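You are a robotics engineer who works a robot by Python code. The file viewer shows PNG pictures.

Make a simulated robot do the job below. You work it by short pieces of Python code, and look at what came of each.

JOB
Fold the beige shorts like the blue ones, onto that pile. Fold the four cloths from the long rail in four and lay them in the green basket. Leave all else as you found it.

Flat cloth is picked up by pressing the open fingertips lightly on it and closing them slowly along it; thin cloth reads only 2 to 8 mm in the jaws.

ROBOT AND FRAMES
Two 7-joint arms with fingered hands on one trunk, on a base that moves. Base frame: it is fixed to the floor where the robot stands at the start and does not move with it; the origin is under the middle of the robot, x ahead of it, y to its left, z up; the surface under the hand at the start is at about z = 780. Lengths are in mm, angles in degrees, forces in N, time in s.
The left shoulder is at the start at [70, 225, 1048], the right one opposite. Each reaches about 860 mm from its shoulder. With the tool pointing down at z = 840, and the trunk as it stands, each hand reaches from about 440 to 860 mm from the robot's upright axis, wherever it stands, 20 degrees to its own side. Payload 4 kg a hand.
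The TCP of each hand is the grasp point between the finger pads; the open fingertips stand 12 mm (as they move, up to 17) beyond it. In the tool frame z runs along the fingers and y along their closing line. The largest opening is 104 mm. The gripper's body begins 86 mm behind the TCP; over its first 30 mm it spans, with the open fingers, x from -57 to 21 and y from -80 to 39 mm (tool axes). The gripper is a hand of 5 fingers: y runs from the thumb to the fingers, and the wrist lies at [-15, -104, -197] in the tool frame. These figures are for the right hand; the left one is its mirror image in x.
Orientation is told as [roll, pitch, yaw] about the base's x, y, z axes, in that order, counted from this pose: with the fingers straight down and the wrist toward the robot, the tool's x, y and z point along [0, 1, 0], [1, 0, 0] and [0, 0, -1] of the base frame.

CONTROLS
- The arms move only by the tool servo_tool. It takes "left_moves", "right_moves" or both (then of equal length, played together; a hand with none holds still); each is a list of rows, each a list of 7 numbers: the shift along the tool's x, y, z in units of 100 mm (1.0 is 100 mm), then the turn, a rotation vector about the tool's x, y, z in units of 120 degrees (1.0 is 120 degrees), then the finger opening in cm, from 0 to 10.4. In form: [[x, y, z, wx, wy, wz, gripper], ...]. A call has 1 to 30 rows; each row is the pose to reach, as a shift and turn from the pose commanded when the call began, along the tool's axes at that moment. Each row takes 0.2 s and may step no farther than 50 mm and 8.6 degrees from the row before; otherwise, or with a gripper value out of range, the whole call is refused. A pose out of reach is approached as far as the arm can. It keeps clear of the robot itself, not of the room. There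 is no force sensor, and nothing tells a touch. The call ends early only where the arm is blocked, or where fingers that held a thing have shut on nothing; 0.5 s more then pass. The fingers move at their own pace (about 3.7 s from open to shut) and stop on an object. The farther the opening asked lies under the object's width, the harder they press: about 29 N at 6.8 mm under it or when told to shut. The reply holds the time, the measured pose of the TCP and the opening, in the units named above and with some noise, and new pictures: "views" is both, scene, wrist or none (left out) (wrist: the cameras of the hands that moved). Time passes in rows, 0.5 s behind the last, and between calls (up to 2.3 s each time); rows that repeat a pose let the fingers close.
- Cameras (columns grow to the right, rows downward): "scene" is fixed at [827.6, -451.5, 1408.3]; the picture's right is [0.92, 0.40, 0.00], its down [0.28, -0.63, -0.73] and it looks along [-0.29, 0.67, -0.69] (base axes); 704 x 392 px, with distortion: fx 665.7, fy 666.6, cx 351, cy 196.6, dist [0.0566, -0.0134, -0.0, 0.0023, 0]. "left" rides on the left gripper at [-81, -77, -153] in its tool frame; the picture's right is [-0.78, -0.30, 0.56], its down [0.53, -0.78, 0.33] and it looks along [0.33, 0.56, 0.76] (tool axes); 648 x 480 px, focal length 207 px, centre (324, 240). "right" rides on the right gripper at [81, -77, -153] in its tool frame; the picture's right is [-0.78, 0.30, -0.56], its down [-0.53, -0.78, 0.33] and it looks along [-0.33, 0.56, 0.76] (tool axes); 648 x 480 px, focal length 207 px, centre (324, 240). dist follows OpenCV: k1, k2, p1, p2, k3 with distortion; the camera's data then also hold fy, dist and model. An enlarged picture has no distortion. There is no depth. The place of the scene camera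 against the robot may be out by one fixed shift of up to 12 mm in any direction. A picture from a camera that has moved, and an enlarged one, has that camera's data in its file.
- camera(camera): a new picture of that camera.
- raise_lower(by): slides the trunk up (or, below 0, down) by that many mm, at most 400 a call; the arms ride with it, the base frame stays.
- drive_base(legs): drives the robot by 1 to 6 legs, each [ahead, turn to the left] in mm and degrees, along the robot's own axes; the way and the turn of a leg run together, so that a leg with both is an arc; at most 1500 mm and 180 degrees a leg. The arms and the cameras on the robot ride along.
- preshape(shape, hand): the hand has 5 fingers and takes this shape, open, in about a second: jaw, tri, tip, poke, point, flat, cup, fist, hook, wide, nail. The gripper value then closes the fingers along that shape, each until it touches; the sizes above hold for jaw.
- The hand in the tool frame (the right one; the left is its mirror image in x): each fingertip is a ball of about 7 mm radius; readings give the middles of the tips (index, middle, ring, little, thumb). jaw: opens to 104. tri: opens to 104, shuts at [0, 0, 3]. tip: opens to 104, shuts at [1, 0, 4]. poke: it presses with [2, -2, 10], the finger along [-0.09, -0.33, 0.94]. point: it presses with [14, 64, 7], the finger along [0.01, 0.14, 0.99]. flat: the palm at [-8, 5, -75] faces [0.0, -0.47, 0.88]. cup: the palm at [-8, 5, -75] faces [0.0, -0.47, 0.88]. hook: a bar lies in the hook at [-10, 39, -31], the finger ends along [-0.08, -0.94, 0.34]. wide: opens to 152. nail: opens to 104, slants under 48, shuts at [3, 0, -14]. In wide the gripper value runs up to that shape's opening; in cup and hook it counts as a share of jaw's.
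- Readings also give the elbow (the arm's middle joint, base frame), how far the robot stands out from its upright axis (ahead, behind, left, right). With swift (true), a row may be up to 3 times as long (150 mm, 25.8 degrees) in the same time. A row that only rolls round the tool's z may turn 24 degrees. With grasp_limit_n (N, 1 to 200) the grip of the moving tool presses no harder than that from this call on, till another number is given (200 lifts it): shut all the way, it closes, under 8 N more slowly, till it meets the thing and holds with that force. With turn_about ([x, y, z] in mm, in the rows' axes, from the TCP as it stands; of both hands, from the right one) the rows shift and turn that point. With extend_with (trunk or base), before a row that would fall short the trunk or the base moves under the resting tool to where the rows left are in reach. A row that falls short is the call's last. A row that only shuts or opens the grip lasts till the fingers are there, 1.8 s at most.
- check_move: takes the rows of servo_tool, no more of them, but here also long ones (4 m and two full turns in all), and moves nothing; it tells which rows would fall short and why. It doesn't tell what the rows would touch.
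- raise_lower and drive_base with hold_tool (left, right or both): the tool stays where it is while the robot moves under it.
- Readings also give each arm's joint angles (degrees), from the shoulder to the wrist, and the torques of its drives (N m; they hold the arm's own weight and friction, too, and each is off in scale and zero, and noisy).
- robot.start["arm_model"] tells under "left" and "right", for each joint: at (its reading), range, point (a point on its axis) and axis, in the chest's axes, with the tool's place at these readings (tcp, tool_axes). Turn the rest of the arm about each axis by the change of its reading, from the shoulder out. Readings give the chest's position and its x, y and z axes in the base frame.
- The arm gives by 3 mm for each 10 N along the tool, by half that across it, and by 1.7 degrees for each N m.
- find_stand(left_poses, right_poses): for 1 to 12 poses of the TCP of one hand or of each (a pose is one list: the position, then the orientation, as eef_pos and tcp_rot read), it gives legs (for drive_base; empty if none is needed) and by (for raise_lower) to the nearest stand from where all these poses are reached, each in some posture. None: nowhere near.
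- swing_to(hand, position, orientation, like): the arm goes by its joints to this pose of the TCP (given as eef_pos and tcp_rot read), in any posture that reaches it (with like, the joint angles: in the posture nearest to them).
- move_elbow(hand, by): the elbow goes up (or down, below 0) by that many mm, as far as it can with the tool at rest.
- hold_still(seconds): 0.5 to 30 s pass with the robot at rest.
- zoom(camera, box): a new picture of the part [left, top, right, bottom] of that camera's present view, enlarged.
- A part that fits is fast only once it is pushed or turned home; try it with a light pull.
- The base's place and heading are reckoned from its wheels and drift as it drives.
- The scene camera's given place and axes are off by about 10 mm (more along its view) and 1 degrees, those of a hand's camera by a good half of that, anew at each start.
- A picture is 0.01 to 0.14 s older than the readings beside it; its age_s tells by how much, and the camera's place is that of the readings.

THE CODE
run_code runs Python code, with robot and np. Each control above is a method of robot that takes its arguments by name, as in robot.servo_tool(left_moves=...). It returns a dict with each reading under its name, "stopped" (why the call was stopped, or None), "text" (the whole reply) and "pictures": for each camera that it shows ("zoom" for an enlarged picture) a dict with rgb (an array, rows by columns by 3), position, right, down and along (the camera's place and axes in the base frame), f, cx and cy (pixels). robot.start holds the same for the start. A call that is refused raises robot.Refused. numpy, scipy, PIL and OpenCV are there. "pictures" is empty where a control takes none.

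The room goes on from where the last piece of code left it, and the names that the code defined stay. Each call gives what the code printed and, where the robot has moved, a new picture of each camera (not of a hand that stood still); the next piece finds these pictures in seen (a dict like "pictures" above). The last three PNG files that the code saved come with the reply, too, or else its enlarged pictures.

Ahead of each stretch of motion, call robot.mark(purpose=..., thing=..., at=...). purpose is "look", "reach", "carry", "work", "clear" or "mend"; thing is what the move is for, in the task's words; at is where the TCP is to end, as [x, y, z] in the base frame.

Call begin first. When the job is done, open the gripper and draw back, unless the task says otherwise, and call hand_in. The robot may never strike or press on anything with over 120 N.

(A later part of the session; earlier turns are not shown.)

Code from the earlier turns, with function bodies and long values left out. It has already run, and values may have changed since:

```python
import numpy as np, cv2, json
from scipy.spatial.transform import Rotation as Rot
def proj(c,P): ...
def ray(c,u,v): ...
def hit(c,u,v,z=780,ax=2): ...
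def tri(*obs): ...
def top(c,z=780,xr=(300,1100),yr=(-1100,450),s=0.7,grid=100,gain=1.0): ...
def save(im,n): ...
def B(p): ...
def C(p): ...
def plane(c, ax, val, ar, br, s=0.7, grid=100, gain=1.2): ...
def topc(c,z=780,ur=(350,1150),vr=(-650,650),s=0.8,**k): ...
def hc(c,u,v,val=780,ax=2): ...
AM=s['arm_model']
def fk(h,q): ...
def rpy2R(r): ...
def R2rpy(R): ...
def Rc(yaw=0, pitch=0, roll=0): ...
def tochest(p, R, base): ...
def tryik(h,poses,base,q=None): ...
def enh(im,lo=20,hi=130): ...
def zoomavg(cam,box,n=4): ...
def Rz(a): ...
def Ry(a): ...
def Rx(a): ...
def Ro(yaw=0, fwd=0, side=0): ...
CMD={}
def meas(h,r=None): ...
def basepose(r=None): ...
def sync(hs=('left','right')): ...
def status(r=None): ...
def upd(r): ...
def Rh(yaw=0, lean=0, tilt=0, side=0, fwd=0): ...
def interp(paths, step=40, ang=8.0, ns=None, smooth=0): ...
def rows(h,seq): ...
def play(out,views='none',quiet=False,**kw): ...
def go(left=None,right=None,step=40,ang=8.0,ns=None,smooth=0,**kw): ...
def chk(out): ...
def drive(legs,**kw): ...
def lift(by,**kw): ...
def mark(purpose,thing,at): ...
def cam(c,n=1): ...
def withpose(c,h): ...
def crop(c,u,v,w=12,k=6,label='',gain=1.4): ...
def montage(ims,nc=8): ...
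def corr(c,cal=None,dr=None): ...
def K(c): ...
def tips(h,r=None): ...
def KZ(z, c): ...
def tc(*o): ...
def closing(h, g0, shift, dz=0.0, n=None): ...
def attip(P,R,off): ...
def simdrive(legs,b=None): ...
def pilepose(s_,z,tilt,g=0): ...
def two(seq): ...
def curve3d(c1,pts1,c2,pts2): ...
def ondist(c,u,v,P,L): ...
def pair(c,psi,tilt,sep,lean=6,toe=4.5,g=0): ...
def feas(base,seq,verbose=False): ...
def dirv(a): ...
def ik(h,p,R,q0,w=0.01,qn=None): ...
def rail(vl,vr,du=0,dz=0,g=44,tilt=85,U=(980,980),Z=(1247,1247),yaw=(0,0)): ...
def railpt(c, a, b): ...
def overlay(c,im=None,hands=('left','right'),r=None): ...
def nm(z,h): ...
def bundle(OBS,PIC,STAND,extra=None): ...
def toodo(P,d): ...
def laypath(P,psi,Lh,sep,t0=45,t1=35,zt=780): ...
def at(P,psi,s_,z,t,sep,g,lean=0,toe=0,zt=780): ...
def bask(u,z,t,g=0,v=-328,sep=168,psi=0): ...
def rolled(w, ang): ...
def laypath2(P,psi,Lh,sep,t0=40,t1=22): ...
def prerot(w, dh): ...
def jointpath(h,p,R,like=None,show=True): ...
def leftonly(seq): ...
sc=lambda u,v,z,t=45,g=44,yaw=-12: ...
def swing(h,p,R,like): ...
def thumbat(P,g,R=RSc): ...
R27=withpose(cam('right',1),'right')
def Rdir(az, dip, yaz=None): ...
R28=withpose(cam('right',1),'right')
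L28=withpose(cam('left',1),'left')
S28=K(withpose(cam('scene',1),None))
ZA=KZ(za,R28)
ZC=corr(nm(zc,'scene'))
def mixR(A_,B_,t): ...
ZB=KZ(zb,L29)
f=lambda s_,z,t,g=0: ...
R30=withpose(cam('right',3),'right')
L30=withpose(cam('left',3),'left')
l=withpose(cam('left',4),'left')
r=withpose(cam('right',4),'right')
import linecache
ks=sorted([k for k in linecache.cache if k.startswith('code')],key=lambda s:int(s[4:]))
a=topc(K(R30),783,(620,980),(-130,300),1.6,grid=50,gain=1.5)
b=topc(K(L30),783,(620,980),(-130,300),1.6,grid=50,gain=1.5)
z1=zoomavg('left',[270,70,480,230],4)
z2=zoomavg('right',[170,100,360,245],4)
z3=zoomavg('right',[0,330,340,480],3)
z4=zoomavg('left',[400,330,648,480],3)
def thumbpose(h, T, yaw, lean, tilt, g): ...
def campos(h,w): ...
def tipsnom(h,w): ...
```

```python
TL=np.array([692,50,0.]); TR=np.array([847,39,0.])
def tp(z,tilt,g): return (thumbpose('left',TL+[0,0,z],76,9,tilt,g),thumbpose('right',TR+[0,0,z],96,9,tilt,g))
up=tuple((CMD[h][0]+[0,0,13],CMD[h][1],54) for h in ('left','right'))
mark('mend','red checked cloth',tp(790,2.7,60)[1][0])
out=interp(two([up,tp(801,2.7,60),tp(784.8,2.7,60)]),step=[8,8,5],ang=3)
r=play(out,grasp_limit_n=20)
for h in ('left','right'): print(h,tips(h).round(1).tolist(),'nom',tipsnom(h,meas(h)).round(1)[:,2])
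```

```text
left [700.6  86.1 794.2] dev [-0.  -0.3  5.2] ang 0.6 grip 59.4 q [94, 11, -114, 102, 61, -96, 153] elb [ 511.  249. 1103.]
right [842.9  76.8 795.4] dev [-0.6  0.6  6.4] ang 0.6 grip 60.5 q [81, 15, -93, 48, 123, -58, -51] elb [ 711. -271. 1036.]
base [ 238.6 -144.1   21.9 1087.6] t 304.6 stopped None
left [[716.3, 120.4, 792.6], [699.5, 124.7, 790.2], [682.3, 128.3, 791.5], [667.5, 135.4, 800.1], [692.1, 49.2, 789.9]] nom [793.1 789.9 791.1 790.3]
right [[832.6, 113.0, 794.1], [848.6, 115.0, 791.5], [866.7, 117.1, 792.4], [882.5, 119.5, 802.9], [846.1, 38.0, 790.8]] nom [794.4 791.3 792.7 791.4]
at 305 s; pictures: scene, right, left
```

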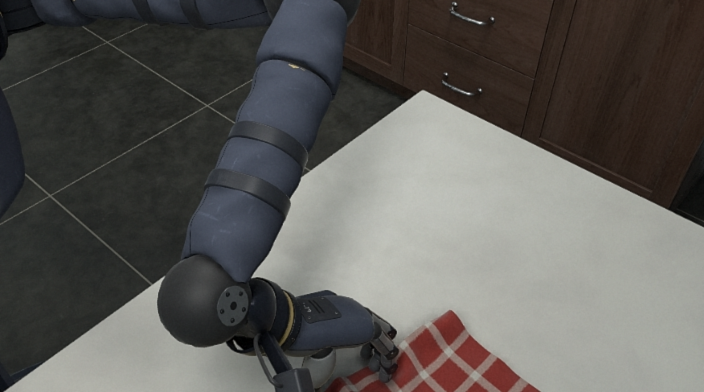

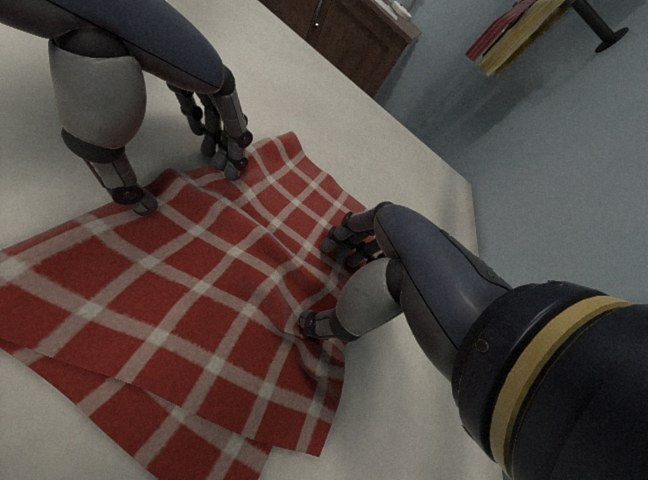

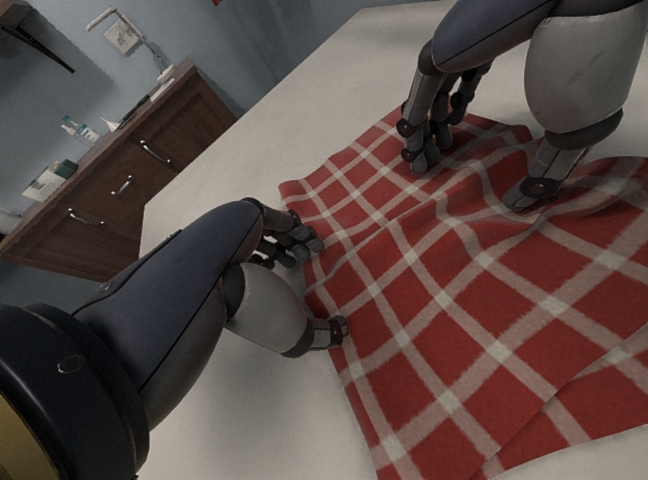

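```python
def topviews(z=783,ur=(620,980),vr=(-130,300),s=1.6,n=3,name='top',gl=1.5,gr=1.7):
    global LL,RR
    LL=withpose(cam('left',n),'left'); RR=withpose(cam('right',n),'right')
    a=topc(K(LL),z,ur,vr,s,grid=50,gain=gl); b=topc(K(RR),z,ur,vr,s,grid=50,gain=gr)
    save(np.hstack([a,b]),name)
topviews()
z1=zoomavg('left',[380,80,620,260],3); z2=zoomavg('right',[70,110,310,290],3)
save(np.hstack([enh(z1['rgb'],0,140),enh(z2['rgb'],0,120)]),'zz')
```

```text
at 305 s; pictures: top.png, zz.png
```

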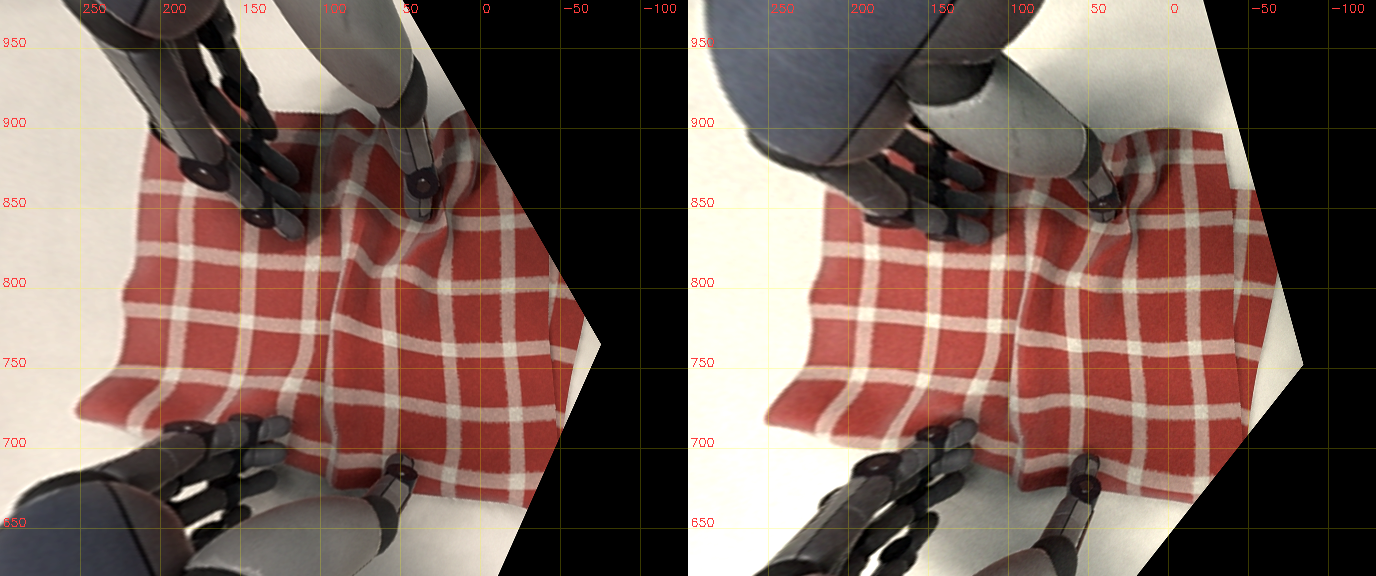

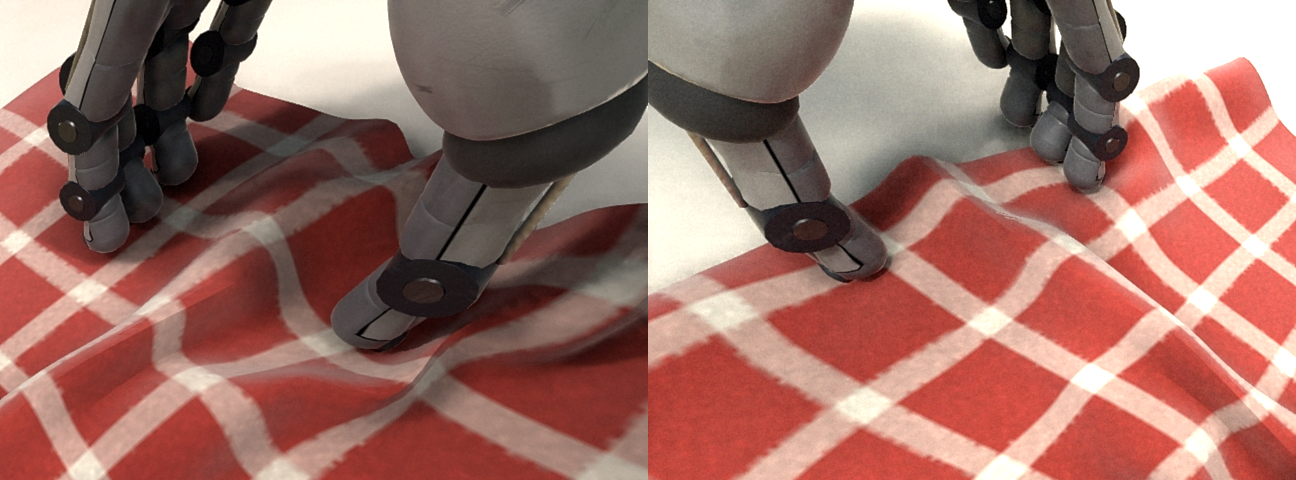

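```python
def closepath(h,T,yaw,lean,g0,z,rate=3.2,c=3.5,tmax=8):
    n=int(np.ceil((g0-4)/rate)); o=[]
    for g in list(np.linspace(g0,4,n+1)[1:])+[0,0]:
        w=thumbpose(h,np.array(T)+[0,0,z],yaw,lean,min(tmax,np.degrees(np.arcsin(c/(max(g,4)+15)))),max(g,4)); o.append([w[0],w[1],float(g)])
    return o
out={'left':closepath('left',TL,76,9,60,785.3),'right':closepath('right',TR,96,9,60,786)}
mark('reach','red checked cloth',out['right'][-1][0])
r=play(out,grasp_limit_n=20)
for h in ('left','right'): print(h,tips(h).round(1).tolist(),'nom',tipsnom(h,meas(h)).round(1)[:,2])
topviews()
z1=zoomavg('left',[380,90,620,270],3); z2=zoomavg('right',[70,110,310,290],3)
save(np.hstack([enh(z1['rgb'],0,140),enh(z2['rgb'],0,120)]),'zz')
```

```text
left [694.7  60.2 792.1] dev [0.9 1.3 3. ] ang 0.4 grip 9.6 q [94, 3, -115, 101, 62, -102, 157] elb [ 529.  210. 1099.]
right [845.3  49.7 793.7] dev [-1.1  1.6  3.9] ang 0.5 grip 9.3 q [78, 22, -90, 55, 127, -55, -56] elb [ 714. -315. 1024.]
base [ 238.6 -144.1   21.9 1087.4] t 309.0 stopped None
left [[703.3, 70.0, 790.8], [687.3, 73.7, 789.3], [670.3, 74.1, 789.1], [654.1, 78.9, 799.1], [694.5, 56.8, 790.9]] nom [791.4 788.3 789.6 787.9]
right [[837.9, 63.1, 792.8], [853.8, 63.7, 790.6], [871.8, 62.2, 790.3], [887.3, 63.4, 800.9], [844.1, 48.7, 794.8]] nom [793.  789.9 791.2 789.5]
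at 310 s; pictures: scene, right, left, top.png, zz.png
```

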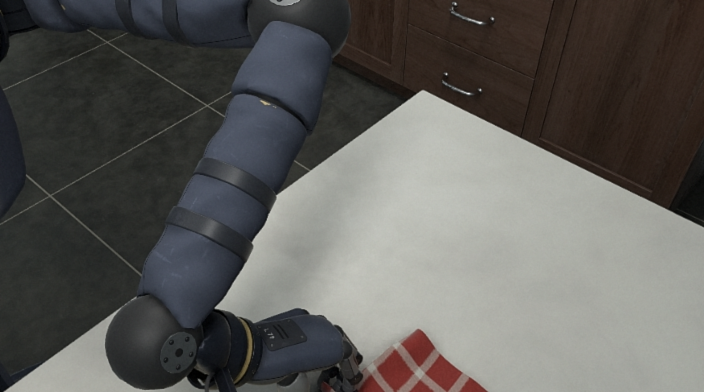

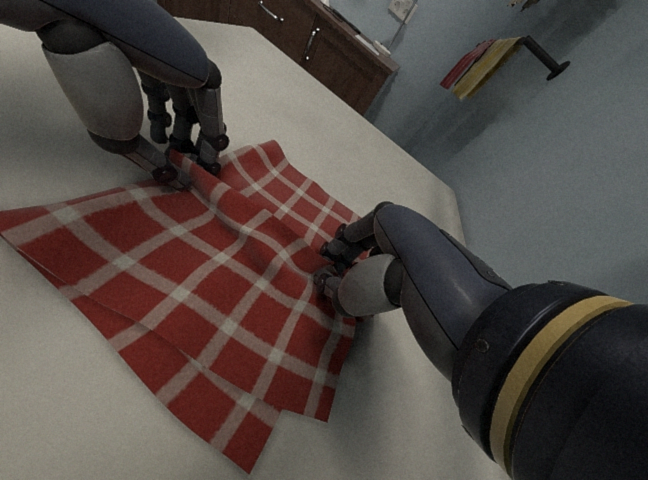

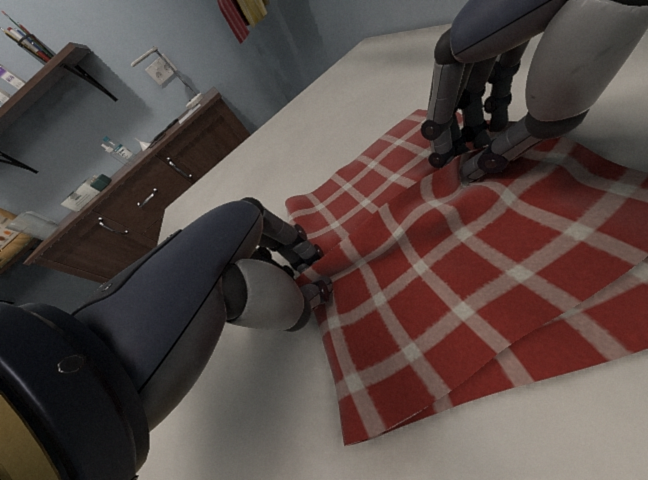

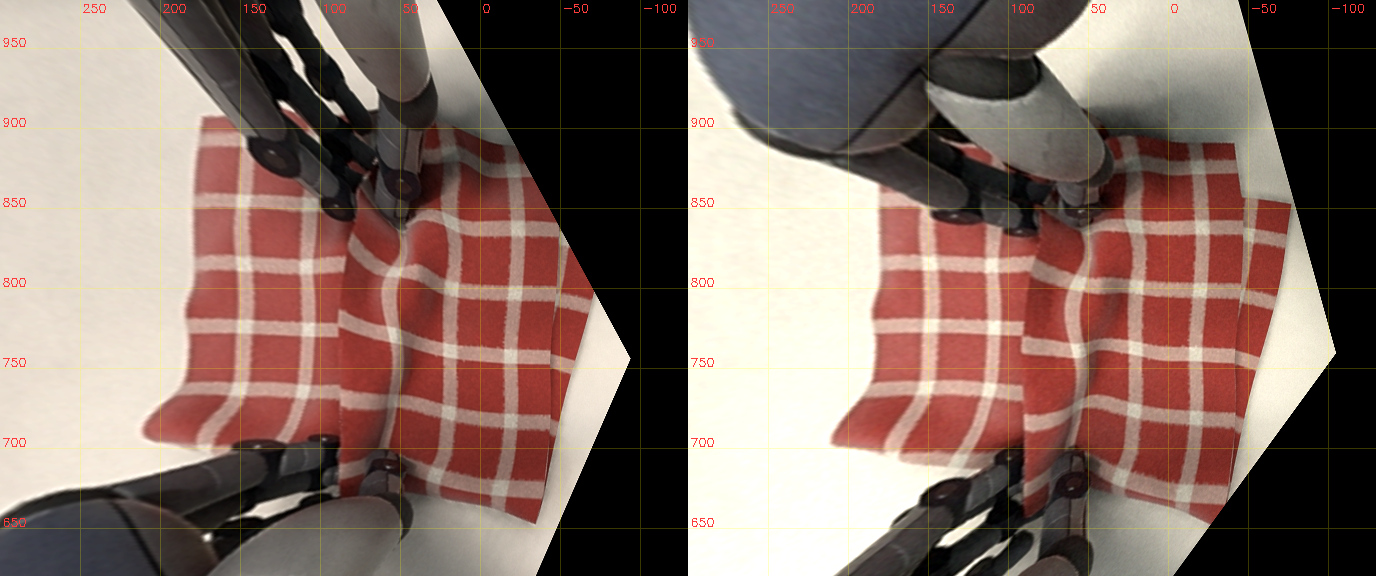

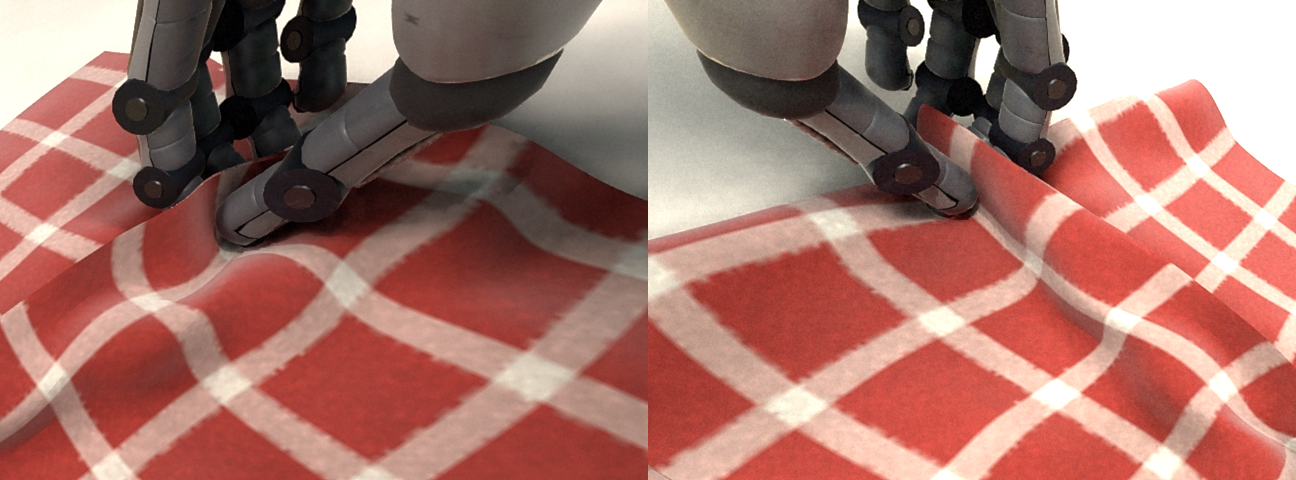

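```python
W0={h:[CMD[h][0].copy(),CMD[h][1].copy(),0] for h in ('left','right')}
def upw(dz,dv=0): return tuple((W0[h][0]+[0,dv,dz],W0[h][1],0) for h in ('left','right'))
mark('work','red checked cloth',upw(110)[1][0])
r=play(interp(two([upw(20),upw(85)]),step=[5,10]),grasp_limit_n=20)
for h in ('left','right'): print(h,tips(h).round(1).tolist())
topviews()
z1=zoomavg('left',[280,80,648,400],3); z2=zoomavg('right',[40,110,408,430],3)
save(np.hstack([enh(z1['rgb'],0,140),enh(z2['rgb'],0,120)]),'zz')
```

```text
left [694.4  59.1 872.9] dev [ 0.6  0.2 -1.2] ang 0.2 grip 6.5 q [102, 6, -108, 105, 69, -107, 153] elb [ 519.  221. 1147.]
right [846.2  47.9 875.2] dev [-0.3 -0.1  0.4] ang 0.3 grip 7.9 q [87, 25, -90, 60, 127, -60, -49] elb [ 720. -325. 1068.]
base [ 238.6 -144.1   21.9 1086.5] t 312.2 stopped None
left [[702.4, 68.2, 870.5], [686.9, 73.4, 868.9], [670.3, 71.2, 869.2], [654.1, 76.0, 878.8], [694.2, 54.6, 871.6]]
right [[837.4, 60.2, 874.0], [855.8, 58.0, 872.3], [873.3, 58.4, 871.4], [888.5, 60.6, 881.9], [843.3, 47.0, 876.7]]
at 312 s; pictures: scene, right, left, top.png, zz.png
```

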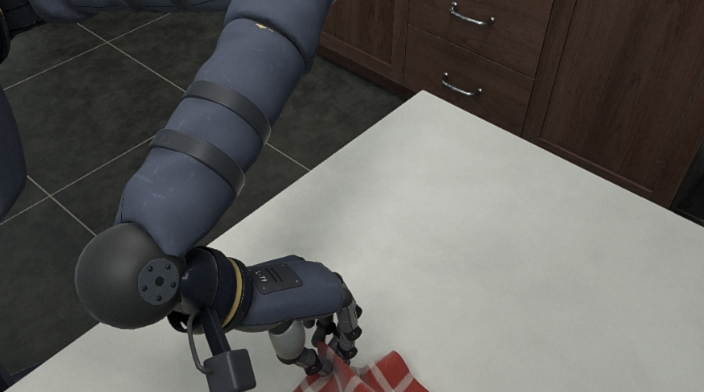

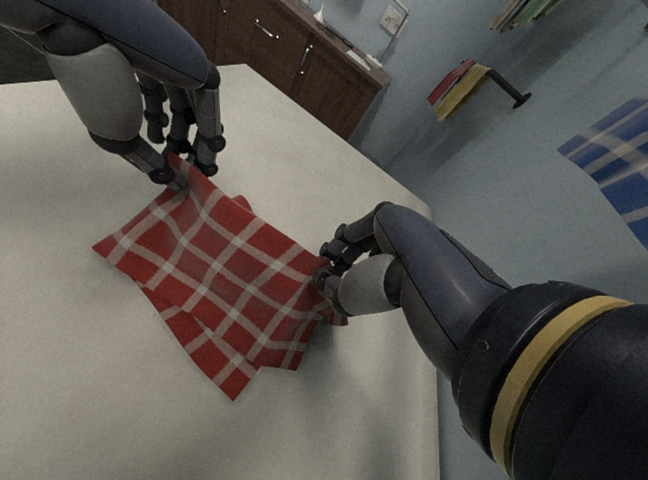

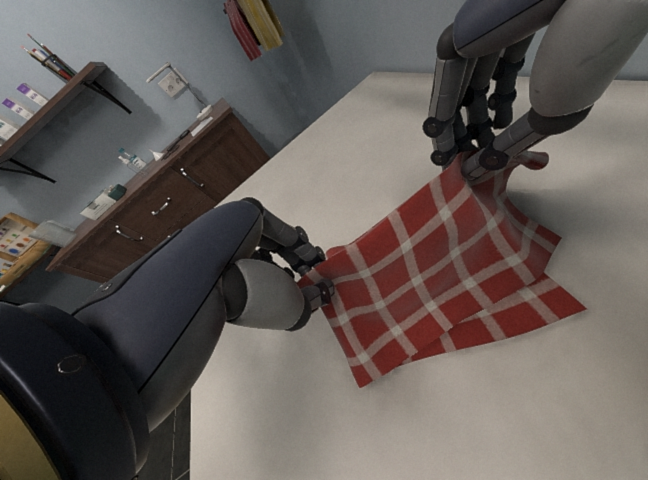

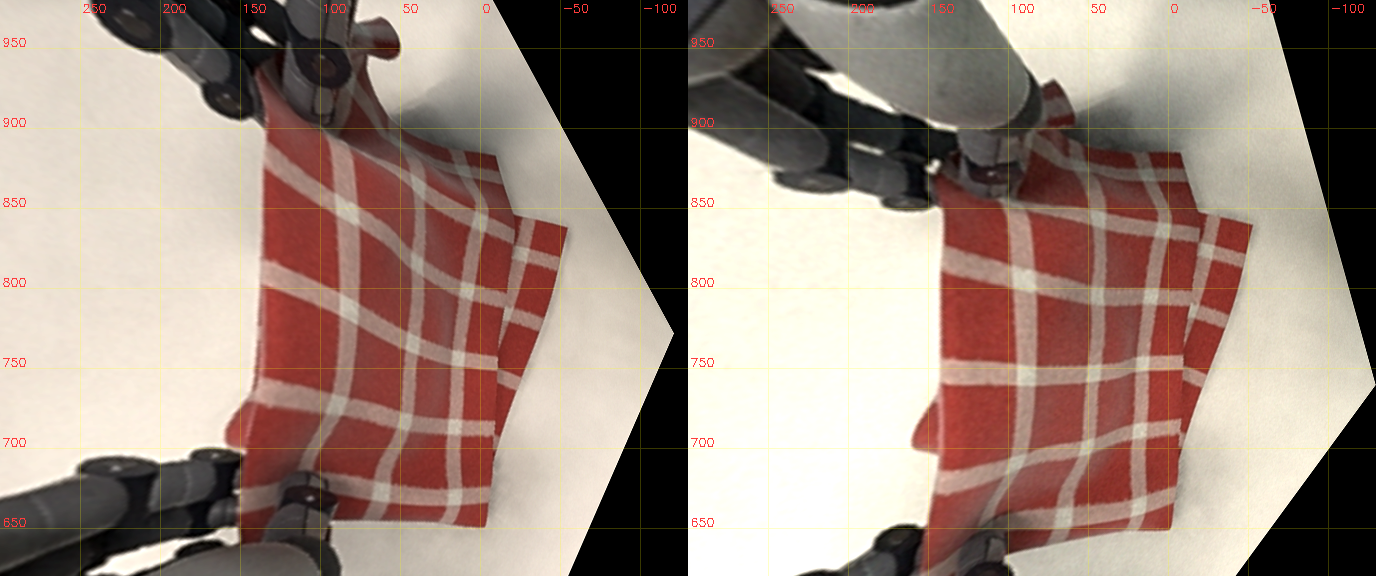

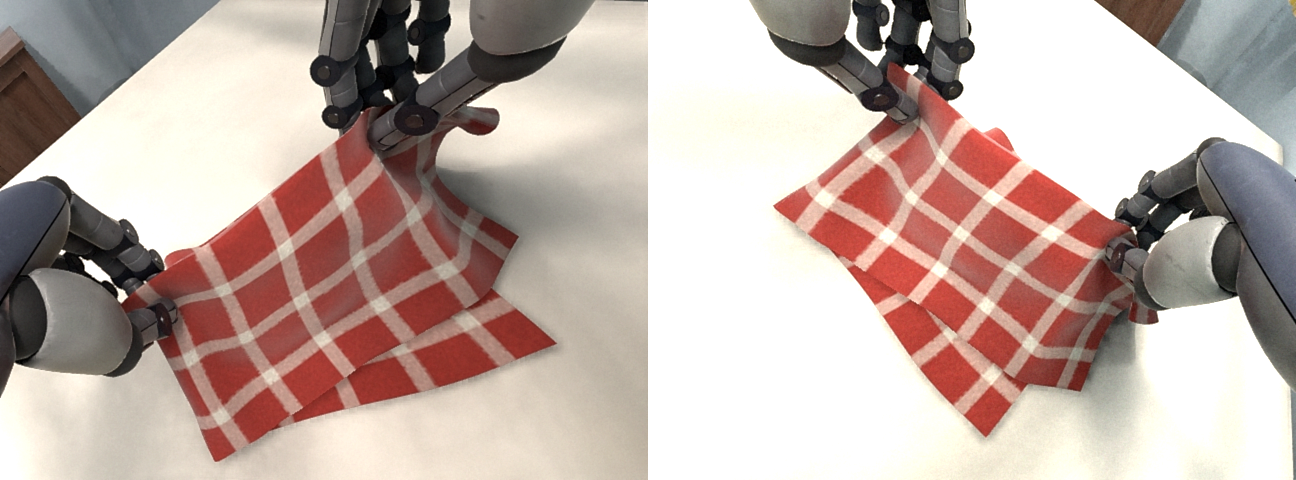

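```python
def fit(im,h=390): return cv2.resize(im,(int(im.shape[1]*h/im.shape[0]),h))
save(np.hstack([fit(enh(ZA['rgb'],0,150)),fit(enh(ZB['rgb'],0,170)),fit(enh(ZC['rgb'],0,200))]),'old1')
save(np.hstack([enh(L28['rgb'],0,150),enh(R28['rgb'],0,150)]),'old2')
save(np.hstack([fit(enh(R27['rgb'],0,150)),fit(enh(S28['rgb'],0,200))]),'old3')
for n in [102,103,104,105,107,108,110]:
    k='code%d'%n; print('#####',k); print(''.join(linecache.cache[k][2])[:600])
```

```text
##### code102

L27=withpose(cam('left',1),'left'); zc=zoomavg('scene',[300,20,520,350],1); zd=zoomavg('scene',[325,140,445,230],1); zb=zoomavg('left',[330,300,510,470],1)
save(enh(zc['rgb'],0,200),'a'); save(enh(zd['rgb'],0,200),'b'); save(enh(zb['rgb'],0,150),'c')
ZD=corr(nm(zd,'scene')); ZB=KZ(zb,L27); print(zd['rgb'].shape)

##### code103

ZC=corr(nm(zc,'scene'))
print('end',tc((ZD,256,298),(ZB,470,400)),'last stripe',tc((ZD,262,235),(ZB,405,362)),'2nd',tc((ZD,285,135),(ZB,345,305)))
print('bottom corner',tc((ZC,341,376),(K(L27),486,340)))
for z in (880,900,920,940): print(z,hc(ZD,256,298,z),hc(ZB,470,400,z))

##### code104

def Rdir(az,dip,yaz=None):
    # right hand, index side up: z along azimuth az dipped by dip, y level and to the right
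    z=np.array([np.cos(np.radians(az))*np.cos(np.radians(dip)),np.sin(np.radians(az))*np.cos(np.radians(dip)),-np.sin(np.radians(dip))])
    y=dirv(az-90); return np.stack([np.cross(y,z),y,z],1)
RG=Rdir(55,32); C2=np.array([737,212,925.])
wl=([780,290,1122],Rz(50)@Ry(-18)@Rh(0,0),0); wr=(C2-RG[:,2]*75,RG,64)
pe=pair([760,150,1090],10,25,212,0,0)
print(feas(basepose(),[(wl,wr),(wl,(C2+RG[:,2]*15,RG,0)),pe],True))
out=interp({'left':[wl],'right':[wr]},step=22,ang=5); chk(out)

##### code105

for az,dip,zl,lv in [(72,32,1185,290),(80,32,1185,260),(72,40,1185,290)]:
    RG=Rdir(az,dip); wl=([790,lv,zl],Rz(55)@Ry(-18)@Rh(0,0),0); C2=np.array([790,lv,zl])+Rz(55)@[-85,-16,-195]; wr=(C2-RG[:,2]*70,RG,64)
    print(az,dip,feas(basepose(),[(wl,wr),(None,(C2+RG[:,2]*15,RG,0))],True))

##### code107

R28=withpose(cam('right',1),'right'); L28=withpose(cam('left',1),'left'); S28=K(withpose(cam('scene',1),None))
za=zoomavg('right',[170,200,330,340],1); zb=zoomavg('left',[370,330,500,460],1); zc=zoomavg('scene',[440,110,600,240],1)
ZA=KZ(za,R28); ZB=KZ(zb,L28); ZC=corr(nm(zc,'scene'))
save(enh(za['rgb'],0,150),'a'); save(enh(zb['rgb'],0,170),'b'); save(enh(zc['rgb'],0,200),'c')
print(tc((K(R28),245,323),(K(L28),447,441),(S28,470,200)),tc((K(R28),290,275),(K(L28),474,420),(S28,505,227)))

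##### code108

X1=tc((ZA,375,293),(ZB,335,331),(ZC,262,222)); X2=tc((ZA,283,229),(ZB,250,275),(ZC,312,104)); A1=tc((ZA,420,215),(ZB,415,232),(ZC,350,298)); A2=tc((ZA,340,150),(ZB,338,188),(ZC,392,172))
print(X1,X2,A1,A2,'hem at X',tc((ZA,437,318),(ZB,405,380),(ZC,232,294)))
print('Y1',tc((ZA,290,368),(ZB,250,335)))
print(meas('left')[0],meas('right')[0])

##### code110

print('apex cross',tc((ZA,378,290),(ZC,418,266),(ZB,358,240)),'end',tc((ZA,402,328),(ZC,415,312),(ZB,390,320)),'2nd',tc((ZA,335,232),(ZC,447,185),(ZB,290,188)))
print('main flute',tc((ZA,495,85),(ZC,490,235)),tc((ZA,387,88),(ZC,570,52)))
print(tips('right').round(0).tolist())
at 312 s; pictures: old1.png, old2.png, old3.png
```

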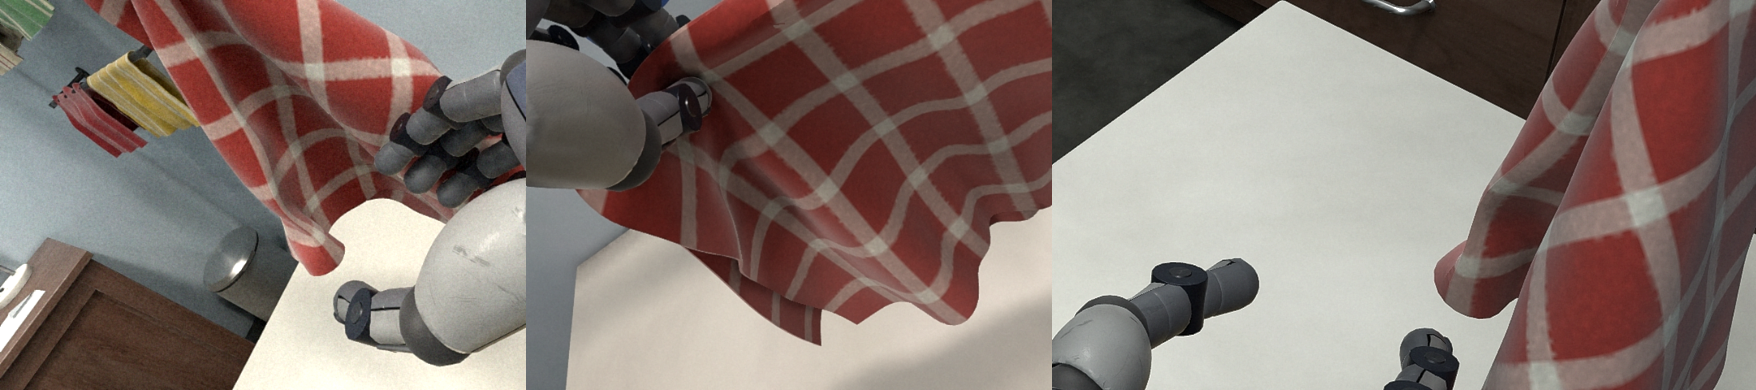

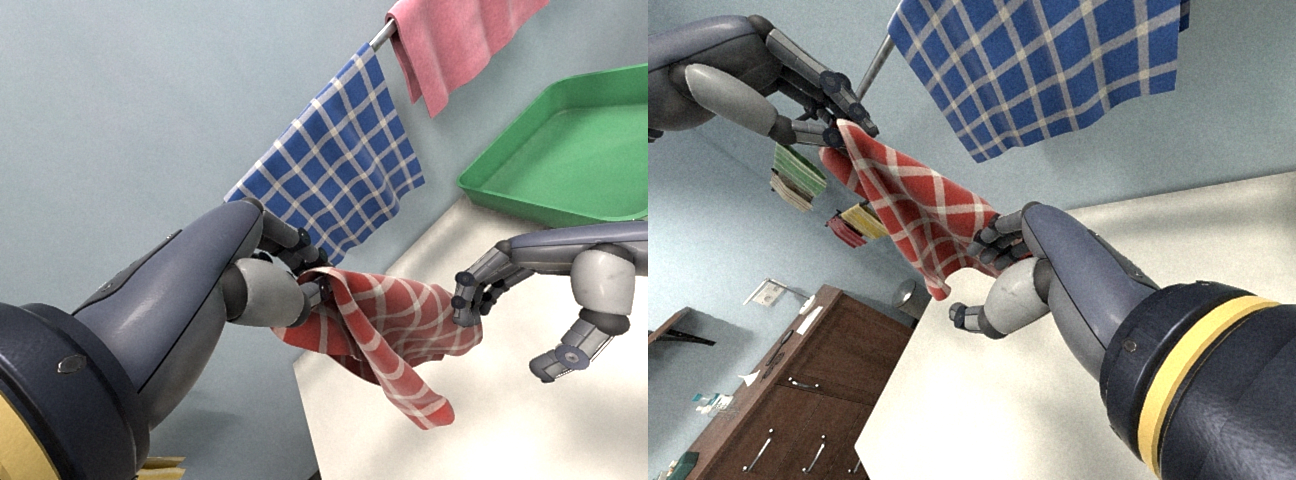

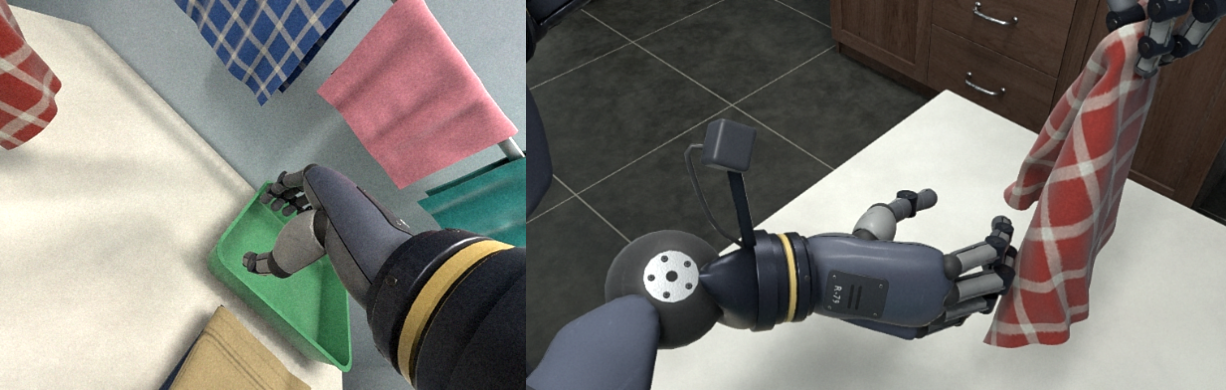

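```python
def layseq(P,psi,Lh,sep):
    f=lambda s_,z,t,g=0: at(P,psi,s_,z,t,sep,g); h=Lh/2
    return [f(h+5,Lh+7,36),f(h+5,Lh-19,36),f(h-19,Lh-35,36),f(0,0.52*Lh,32),f(-h+29,46,26),f(-h+11,20,22),f(-h+1,33,18,42)]
res=[]
for vc in (120,200,280):
  for ub in (-120,-60,0,50):
    for dv in (-250,-150,-50):
      for hd in (10,25,40):
        for cz in (1040,1100):
          b=(ub,vc+dv,hd,cz); ls=layseq((530,vc),90,215,248)
          a=feas(b,[ls[0],ls[3],ls[5],ls[6]])
          c=feas(b,[pair([350,vc,785],0,70,172,6,7,60),pair([405,vc,778],0,70,172,6,7,0),pair([480,vc,1060],0,35,172,6,7,0)])
          res.append((min(a[1],c[1])-a[0]-c[0],vc,b,a,c))
  break
for x in sorted(res,key=lambda x:-x[0])[:14]: print(x)
```

```text
(-3, 120, (0, -130, 25, 1040), (1, 1), (3, 1))
(-3, 120, (0, -130, 25, 1100), (4, 1), (0, 5))
(-13, 120, (50, -130, 25, 1100), (14, 1), (0, 1))
(-15, 120, (0, -30, 10, 1040), (10, 1), (6, 1))
(-15, 120, (0, -30, 10, 1100), (16, 1), (0, 4))
(-32, 120, (50, -130, 10, 1100), (29, 1), (4, 1))
(-36, 120, (50, -130, 25, 1040), (7, 1), (30, 1))
(-43, 120, (50, -130, 10, 1040), (12, 1), (32, 1))
(-45, 120, (0, -130, 10, 1100), (30, -15), (0, 4))
(-48, 120, (-60, -30, 10, 1100), (33, -15), (0, 9))
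(-49, 120, (-60, -130, 25, 1100), (30, -19), (0, 9))
(-50, 120, (-60, -30, 10, 1040), (35, -15), (0, 2))
(-50, 120, (0, -130, 10, 1040), (32, -15), (3, 1))
(-52, 120, (50, -130, 40, 1100), (53, 1), (0, 1))
at 312 s; pictures: none, as the robot has not moved
```

```python
print(np.array(AM['left']['range']).round(0).tolist(),np.array(AM['right']['range']).round(0).tolist())
vc=120; ls=layseq((530,vc),90,215,248)
ps=[pair([350,vc,785],0,70,172,6,7,60),pair([405,vc,778],0,70,172,6,7,0),pair([480,vc,1060],0,35,172,6,7,0)]
b=(0,-130,25,1080)
print(feas(b,[ls[0],ls[3],ls[5],ls[6]],True)); print(feas(b,ps,True))
```

```text
[[-66.0, 170.0], [-23.0, 147.0], [-147.0, 147.0], [2.0, 144.0], [-164.0, 164.0], [-115.0, 115.0], [-172.0, 172.0]] [[-66.0, 170.0], [-23.0, 147.0], [-147.0, 147.0], [2.0, 144.0], [-164.0, 164.0], [-115.0, 115.0], [-172.0, 172.0]]
left [ 406.  233. 1002.] e 0 [ 135.   -3. -136.  103.   91. -105.  145.] elb [ 203.  178. 1300.]
left [406. 120. 892.] e 0 [ 119.  -18. -131.   94.   98. -107.  159.] elb [ 268.  113. 1220.]
left [406.  24. 800.] e 3 [  97.  -22. -121.   83.   88. -114.  165.] elb [ 298.  103. 1109.]
left [406.  14. 813.] e 0 [ 101.  -22. -120.   84.   92. -111.  165.] elb [ 295.  102. 1129.]
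right [ 654.  232. 1002.] e 0 [ 76.   5. -40.  42.  94. -55. -52.] elb [ 458. -180. 1017.]
right [654. 120. 892.] e 0 [ 59.  21. -39.  63.  95. -56. -52.] elb [ 453. -285.  932.]
right [654.  23. 800.] e 0 [ 51.  31. -40.  69.  95. -59. -56.] elb [ 437. -351.  909.]
right [654.  13. 813.] e 0 [ 53.  33. -42.  70.  93. -62. -51.] elb [ 444. -356.  922.]
(3, 1)
left [350. 206. 785.] e 0 [  50.   62. -110.  112.  -98.  -65.  144.] elb [-37. 413. 964.]
left [405. 206. 778.] e 0 [  53.   55. -109.  105.  -94.  -63.  146.] elb [  5. 406. 951.]
left [ 480.  206. 1060.] e 0 [ 128.   53. -120.  119.   45.  -25.   71.] elb [  19.  406. 1202.]
right [350.  34. 785.] e 0 [   4.    8.  -76.  102. -101.  -91.   80.] elb [ 195. -318.  752.]
right [405.  34. 778.] e 0 [  6.  10. -70. 101. -96. -86.  84.] elb [ 216. -323.  755.]
right [ 480.   34. 1060.] e 0 [  43.  -19.  -35.  126.  -47. -112.   17.] elb [ 311. -104.  866.]
(0, 3)
at 312 s; pictures: none, as the robot has not moved
```

```python
vc=120; ls=layseq((530,vc),90,215,248)
def pseq(vc,t): return [pair([360,vc,790],0,t,172,6,7,60),pair([405,vc,778],0,t,172,6,7,0),pair([500,vc,1060],0,30,172,6,7,0)]
import time; t0=time.time()
for ub in (-100,-30,40):
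    for vb in (-250,-170,-90,-10):
        A=max([(lambda a:(a[1]-a[0],hd,cz))(feas((ub,vb,hd,cz),[ls[0],ls[5]])) for hd in (35,50,65) for cz in (1080,)])
        Bb=max([(lambda a:(a[1]-a[0],hd,cz,t))(feas((ub,vb,hd,cz),pseq(vc,t))) for hd in (5,20,35) for cz in (1080,) for t in (60,)])
        print(ub,vb,A,Bb)
print(time.time()-t0)
```

```text
-100 -250 (-94, 35, 1080) (16, 20, 1080, 60)
-100 -170 (-63, 35, 1080) (10, 35, 1080, 60)
-100 -90 (-108, 35, 1080) (24, 5, 1080, 60)
-100 -10 (-154, 35, 1080) (21, 5, 1080, 60)
-30 -250 (-32, 50, 1080) (5, 35, 1080, 60)
-30 -170 (-22, 35, 1080) (13, 5, 1080, 60)
-30 -90 (-75, 35, 1080) (17, 5, 1080, 60)
-30 -10 (-133, 35, 1080) (12, 5, 1080, 60)
40 -250 (7, 35, 1080) (1, 5, 1080, 60)
40 -170 (-8, 35, 1080) (-4, 35, 1080, 60)
40 -90 (-62, 35, 1080) (-9, 5, 1080, 60)
40 -10 (-121, 35, 1080) (-10, 5, 1080, 60)
17.07575821876526
at 312 s; pictures: none, as the robot has not moved
```

```python
def layseq(P,psi,Lh,sep,t0=28,t1=18):
    f=lambda s_,z,t,g=0: at(P,psi,s_,z,t,sep,g); h=Lh/2
    return [f(h+5,Lh+7,t0),f(h+5,Lh-19,t0),f(h-19,Lh-35,t0),f(0,0.52*Lh,(t0+t1)/2+2),f(-h+29,46,t1+3),f(-h+11,20,t1),f(-h+1,33,t1-4,42)]
vc=120; ls=layseq((530,vc),90,215,248)
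t0=time.time()
for ub in (-40,30,100,170):
    print(ub,[(vb,)+max([(lambda a:(a[1]-a[0],hd))(feas((ub,vb,hd,1080),[ls[0],ls[5]])) for hd in (30,40,50,60)]) for vb in (-460,-390,-320,-250,-180)])
print()
for ub in (-160,-100,-40,20):
    print(ub,[(vb,)+max([(lambda a:(a[1]-a[0],hd))(feas((ub,vb,hd,1080),pseq(vc,60))) for hd in (0,12,25,37)]) for vb in (-320,-250,-180,-110)])
print(time.time()-t0)
```

```text
-40 [(-460, -117, 60), (-390, -73, 60), (-320, -53, 60), (-250, -28, 50), (-180, -27, 40)]
30 [(-460, -86, 60), (-390, -7, 60), (-320, 6, 50), (-250, 5, 40), (-180, 4, 30)]
100 [(-460, -71, 50), (-390, 11, 60), (-320, 11, 50), (-250, 4, 40), (-180, 1, 40)]
170 [(-460, 13, 60), (-390, 16, 60), (-320, 9, 60), (-250, 1, 60), (-180, -22, 50)]

-160 [(-320, 11, 25), (-250, 23, 25), (-180, 23, 12), (-110, 25, 12)]
-100 [(-320, 13, 37), (-250, 13, 25), (-180, 11, 37), (-110, 23, 0)]
-40 [(-320, 7, 37), (-250, 6, 37), (-180, 12, 0), (-110, 19, 0)]
20 [(-320, 2, 37), (-250, 2, 37), (-180, 11, 0), (-110, 1, 37)]
31.200716733932495
at 312 s; pictures: none, as the robot has not moved
```

```python
def twist(w,dl=0,dr=0): return ((w[0][0],Rz(dl)@w[0][1],w[0][2]),(w[1][0],Rz(dr)@w[1][1],w[1][2]))
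ls2=[twist(w,-20,0) for w in ls]
for ub in (-40,0,40):
  for vb in (-220,-160,-100):
    print(ub,vb,[(hd,feas((ub,vb,hd,1090),[ls2[0],ls2[5]]),feas((ub,vb,hd,1090),pseq(vc,52))) for hd in (10,18,26)])
```

```text
-40 -220 [(10, (127, -15), (26, 1)), (18, (91, -15), (9, 1)), (26, (59, -19), (0, 5))]
-40 -160 [(10, (87, -15), (46, 1)), (18, (55, -19), (0, 4)), (26, (39, -19), (0, 5))]
-40 -100 [(10, (54, -15), (0, 18)), (18, (28, -19), (0, 4)), (26, (0, 1), (0, 4))]
0 -220 [(10, (98, -14), (0, 10)), (18, (61, -19), (18, 1)), (26, (51, -19), (0, 2))]
0 -160 [(10, (56, -11), (56, 1)), (18, (45, -19), (37, 1)), (26, (0, 1), (0, 2))]
0 -100 [(10, (23, -15), (0, 1)), (18, (0, 3), (0, 1)), (26, (0, 1), (0, 2))]
40 -220 [(10, (71, 1), (6, 1)), (18, (33, -14), (26, 1)), (26, (2, -13), (5, 1))]
40 -160 [(10, (27, -8), (8, 1)), (18, (0, 0), (46, 1)), (26, (0, 7), (25, 1))]
40 -100 [(10, (18, 1), (7, 1)), (18, (0, 1), (8, 1)), (26, (0, 1), (7, 1))]
at 312 s; pictures: none, as the robot has not moved
```

```python
def rigid(dv,z,dt,g,du=0):
    ax=W0['right'][0]-W0['left'][0]; ax[2]=0; ax/=np.linalg.norm(ax); M=Rot.from_rotvec(ax*np.radians(dt)).as_matrix()
    return tuple((np.array([W0[h][0][0]+du,W0[h][0][1]+dv,z]),M@W0[h][1],g) for h in ('left','right'))
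print(rigid(0,0,8,0)[0][1][:,2].round(2),W0['left'][1][:,2].round(2))
seq=[rigid(-28,852,3,0),rigid(-48,822,6,0),rigid(-48,824,6,36),rigid(-50,890,0,36),at((752,20),40,0,135,6,200,36,6,4),at((715,15),0,0,120,6,240,34,0,0)]
print(feas(basepose(),seq,True))
out=interp(two(seq),step=[14,14,10,22,30,30],ang=7,ns=[1,1,7,1,1,1]); chk(out)
```

```text
[ 0.2  0.2 -0.9] [ 0.2  0.1 -1. ]
left [694.  31. 852.] e 0 [ 109.   -6. -119.  100.   78.  -98.  159.] elb [ 529.  157. 1183.]
left [694.  11. 822.] e 0 [ 103.  -12. -120.   95.   75. -101.  161.] elb [ 541.  129. 1151.]
left [694.  11. 824.] e 0 [ 104.  -12. -120.   95.   76. -101.  161.] elb [ 541.  129. 1153.]
left [694.   9. 890.] e 0 [ 116.   -8. -117.   99.   86.  -95.  157.] elb [ 517.  143. 1221.]
left [688.  97. 915.] e 0 [ 119.   23. -118.  121.   62.  -74.  120.] elb [ 433.  298. 1230.]
left [715. 135. 900.] e 0 [ 113.   38. -118.  116.   58.  -48.   73.] elb [ 384.  360. 1186.]
right [846.  20. 852.] e 0 [ 62.  23. -45.  64.  92. -77. -45.] elb [ 690. -328.  954.]
right [846.   0. 822.] e 0 [ 57.  26. -43.  66.  94. -75. -50.] elb [ 679. -350.  933.]
right [846.   0. 824.] e 0 [ 57.  26. -43.  66.  94. -75. -50.] elb [ 679. -350.  933.]
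right [846.  -2. 890.] e 0 [ 66.  25. -45.  67.  92. -82. -41.] elb [ 698. -339.  975.]
right [816. -57. 915.] e 0 [ 50.  35. -34. 111.  49. -85.  27.] elb [ 662. -408.  922.]
right [ 715. -105.  900.] e 0 [ 113.   36. -113.  134.   59.  -92.  121.] elb [ 695. -395. 1186.]
(0, 10)
32 rows; every row is in reach
left fingertips at the last pose, as now bent (base frame): [[731.0, -93.0, 896.0], [737.0, -78.0, 896.0], [736.0, -61.0, 900.0], [741.0, -46.0, 912.0], [718.0, -84.0, 898.0]]
right fingertips at the last pose, as now bent (base frame): [[665.0, -312.0, 897.0], [655.0, -327.0, 899.0], [649.0, -343.0, 901.0], [645.0, -357.0, 913.0], [651.0, -312.0, 901.0]]
at 312 s; pictures: scene
```

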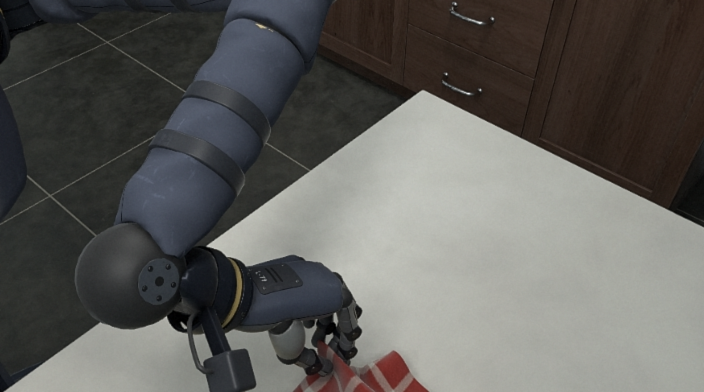

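```python
seq=[rigid(-28,852,3,0),rigid(-48,822,6,0),rigid(-48,824,6,36),rigid(-50,880,0,36),at((760,40),45,0,120,6,190,36,6,5),
     (([700,140,875],Rh(0,0,6),34),([775,-70,905],Rh(15,4,6),34))]
out=interp(two(seq),step=[14,14,10,22,30,30],ang=7,ns=[1,1,7,1,1,1])
print(min(np.linalg.norm(campos('left',a)-campos('right',b)) for a,b in zip(out['left'],out['right'])))
mark('mend','red checked cloth',seq[-1][0][0])
r=play(out)
topviews(ur=(600,960))
```

```text
65.25879131199993
left [700.4 140.2 873.7] dev [ 0.4  0.2 -1.3] ang 0.3 grip 35.9 q [109, 42, -118, 119, 52, -49, 74] elb [ 376.  371. 1161.]
right [775.3 -70.4 905.1] dev [ 0.3 -0.4  0.1] ang 0.5 grip 33.1 q [111, 42, -114, 124, 53, -71, 100] elb [ 693. -429. 1173.]
base [ 238.6 -144.1   21.9 1085.6] t 319.9 stopped None
at 320 s; pictures: scene, right, left, top.png
```

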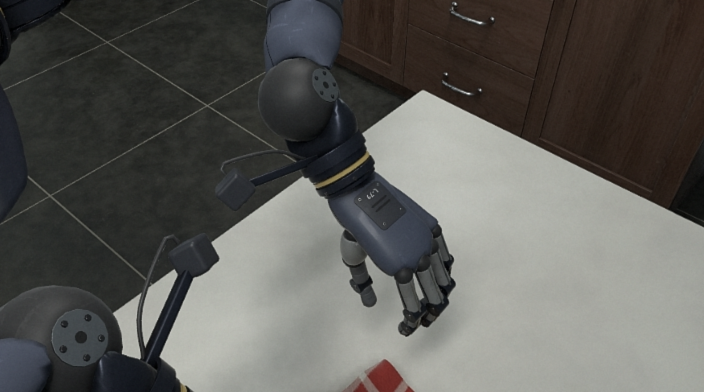

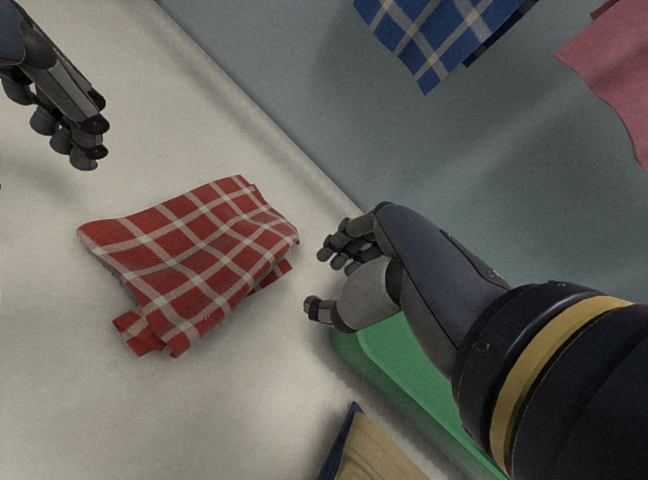

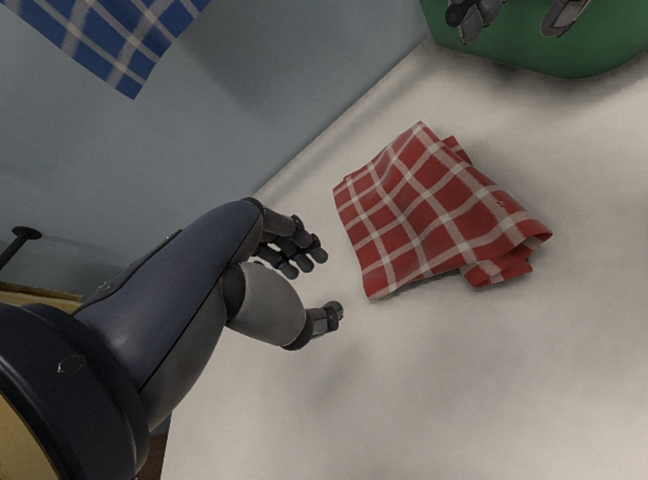

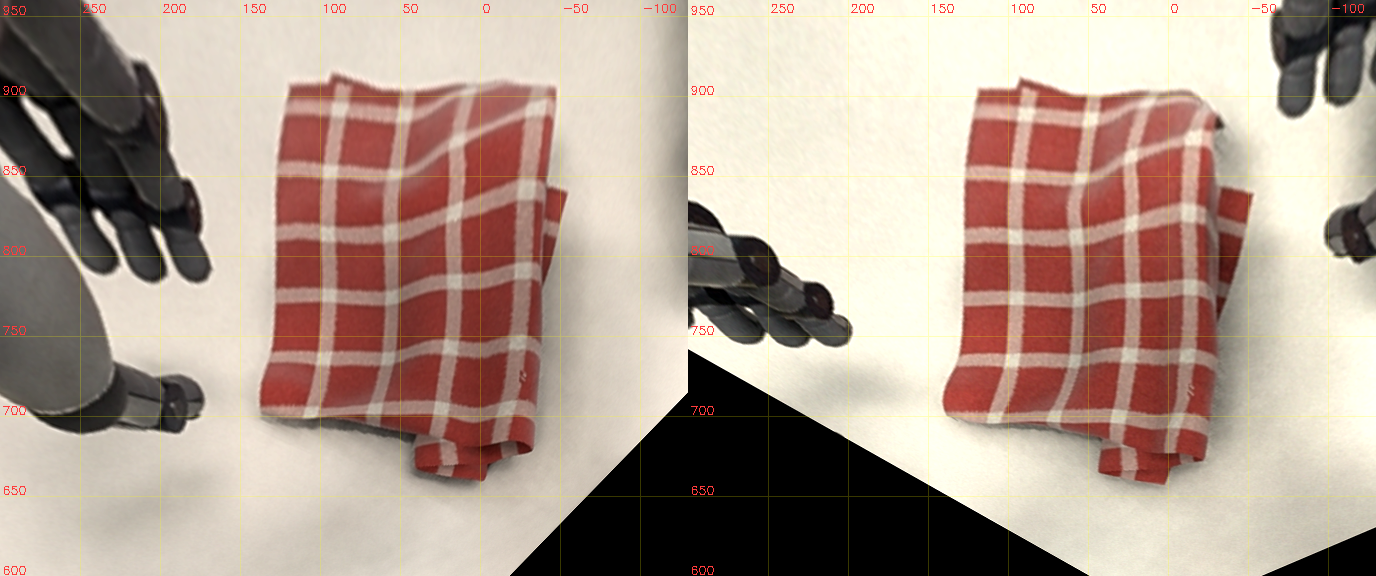

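```python
za=zoomavg('left',[340,220,480,325],4); zb=zoomavg('right',[65,195,205,300],4); zc=zoomavg('scene',[330,345,430,392],3)
ZA=KZ(za,LL); ZB=KZ(zb,RR); ZC=corr(nm(zc,'scene'))
save(np.hstack([enh(za['rgb'],0,170),enh(zb['rgb'],0,130)]),'zz'); save(enh(zc['rgb'],0,200),'zc')
print(za['rgb'].shape,zb['rgb'].shape,zc['rgb'].shape)
```

```text
(480, 648, 3) (480, 648, 3) (390, 704, 3)
at 320 s; pictures: zz.png, zc.png
```

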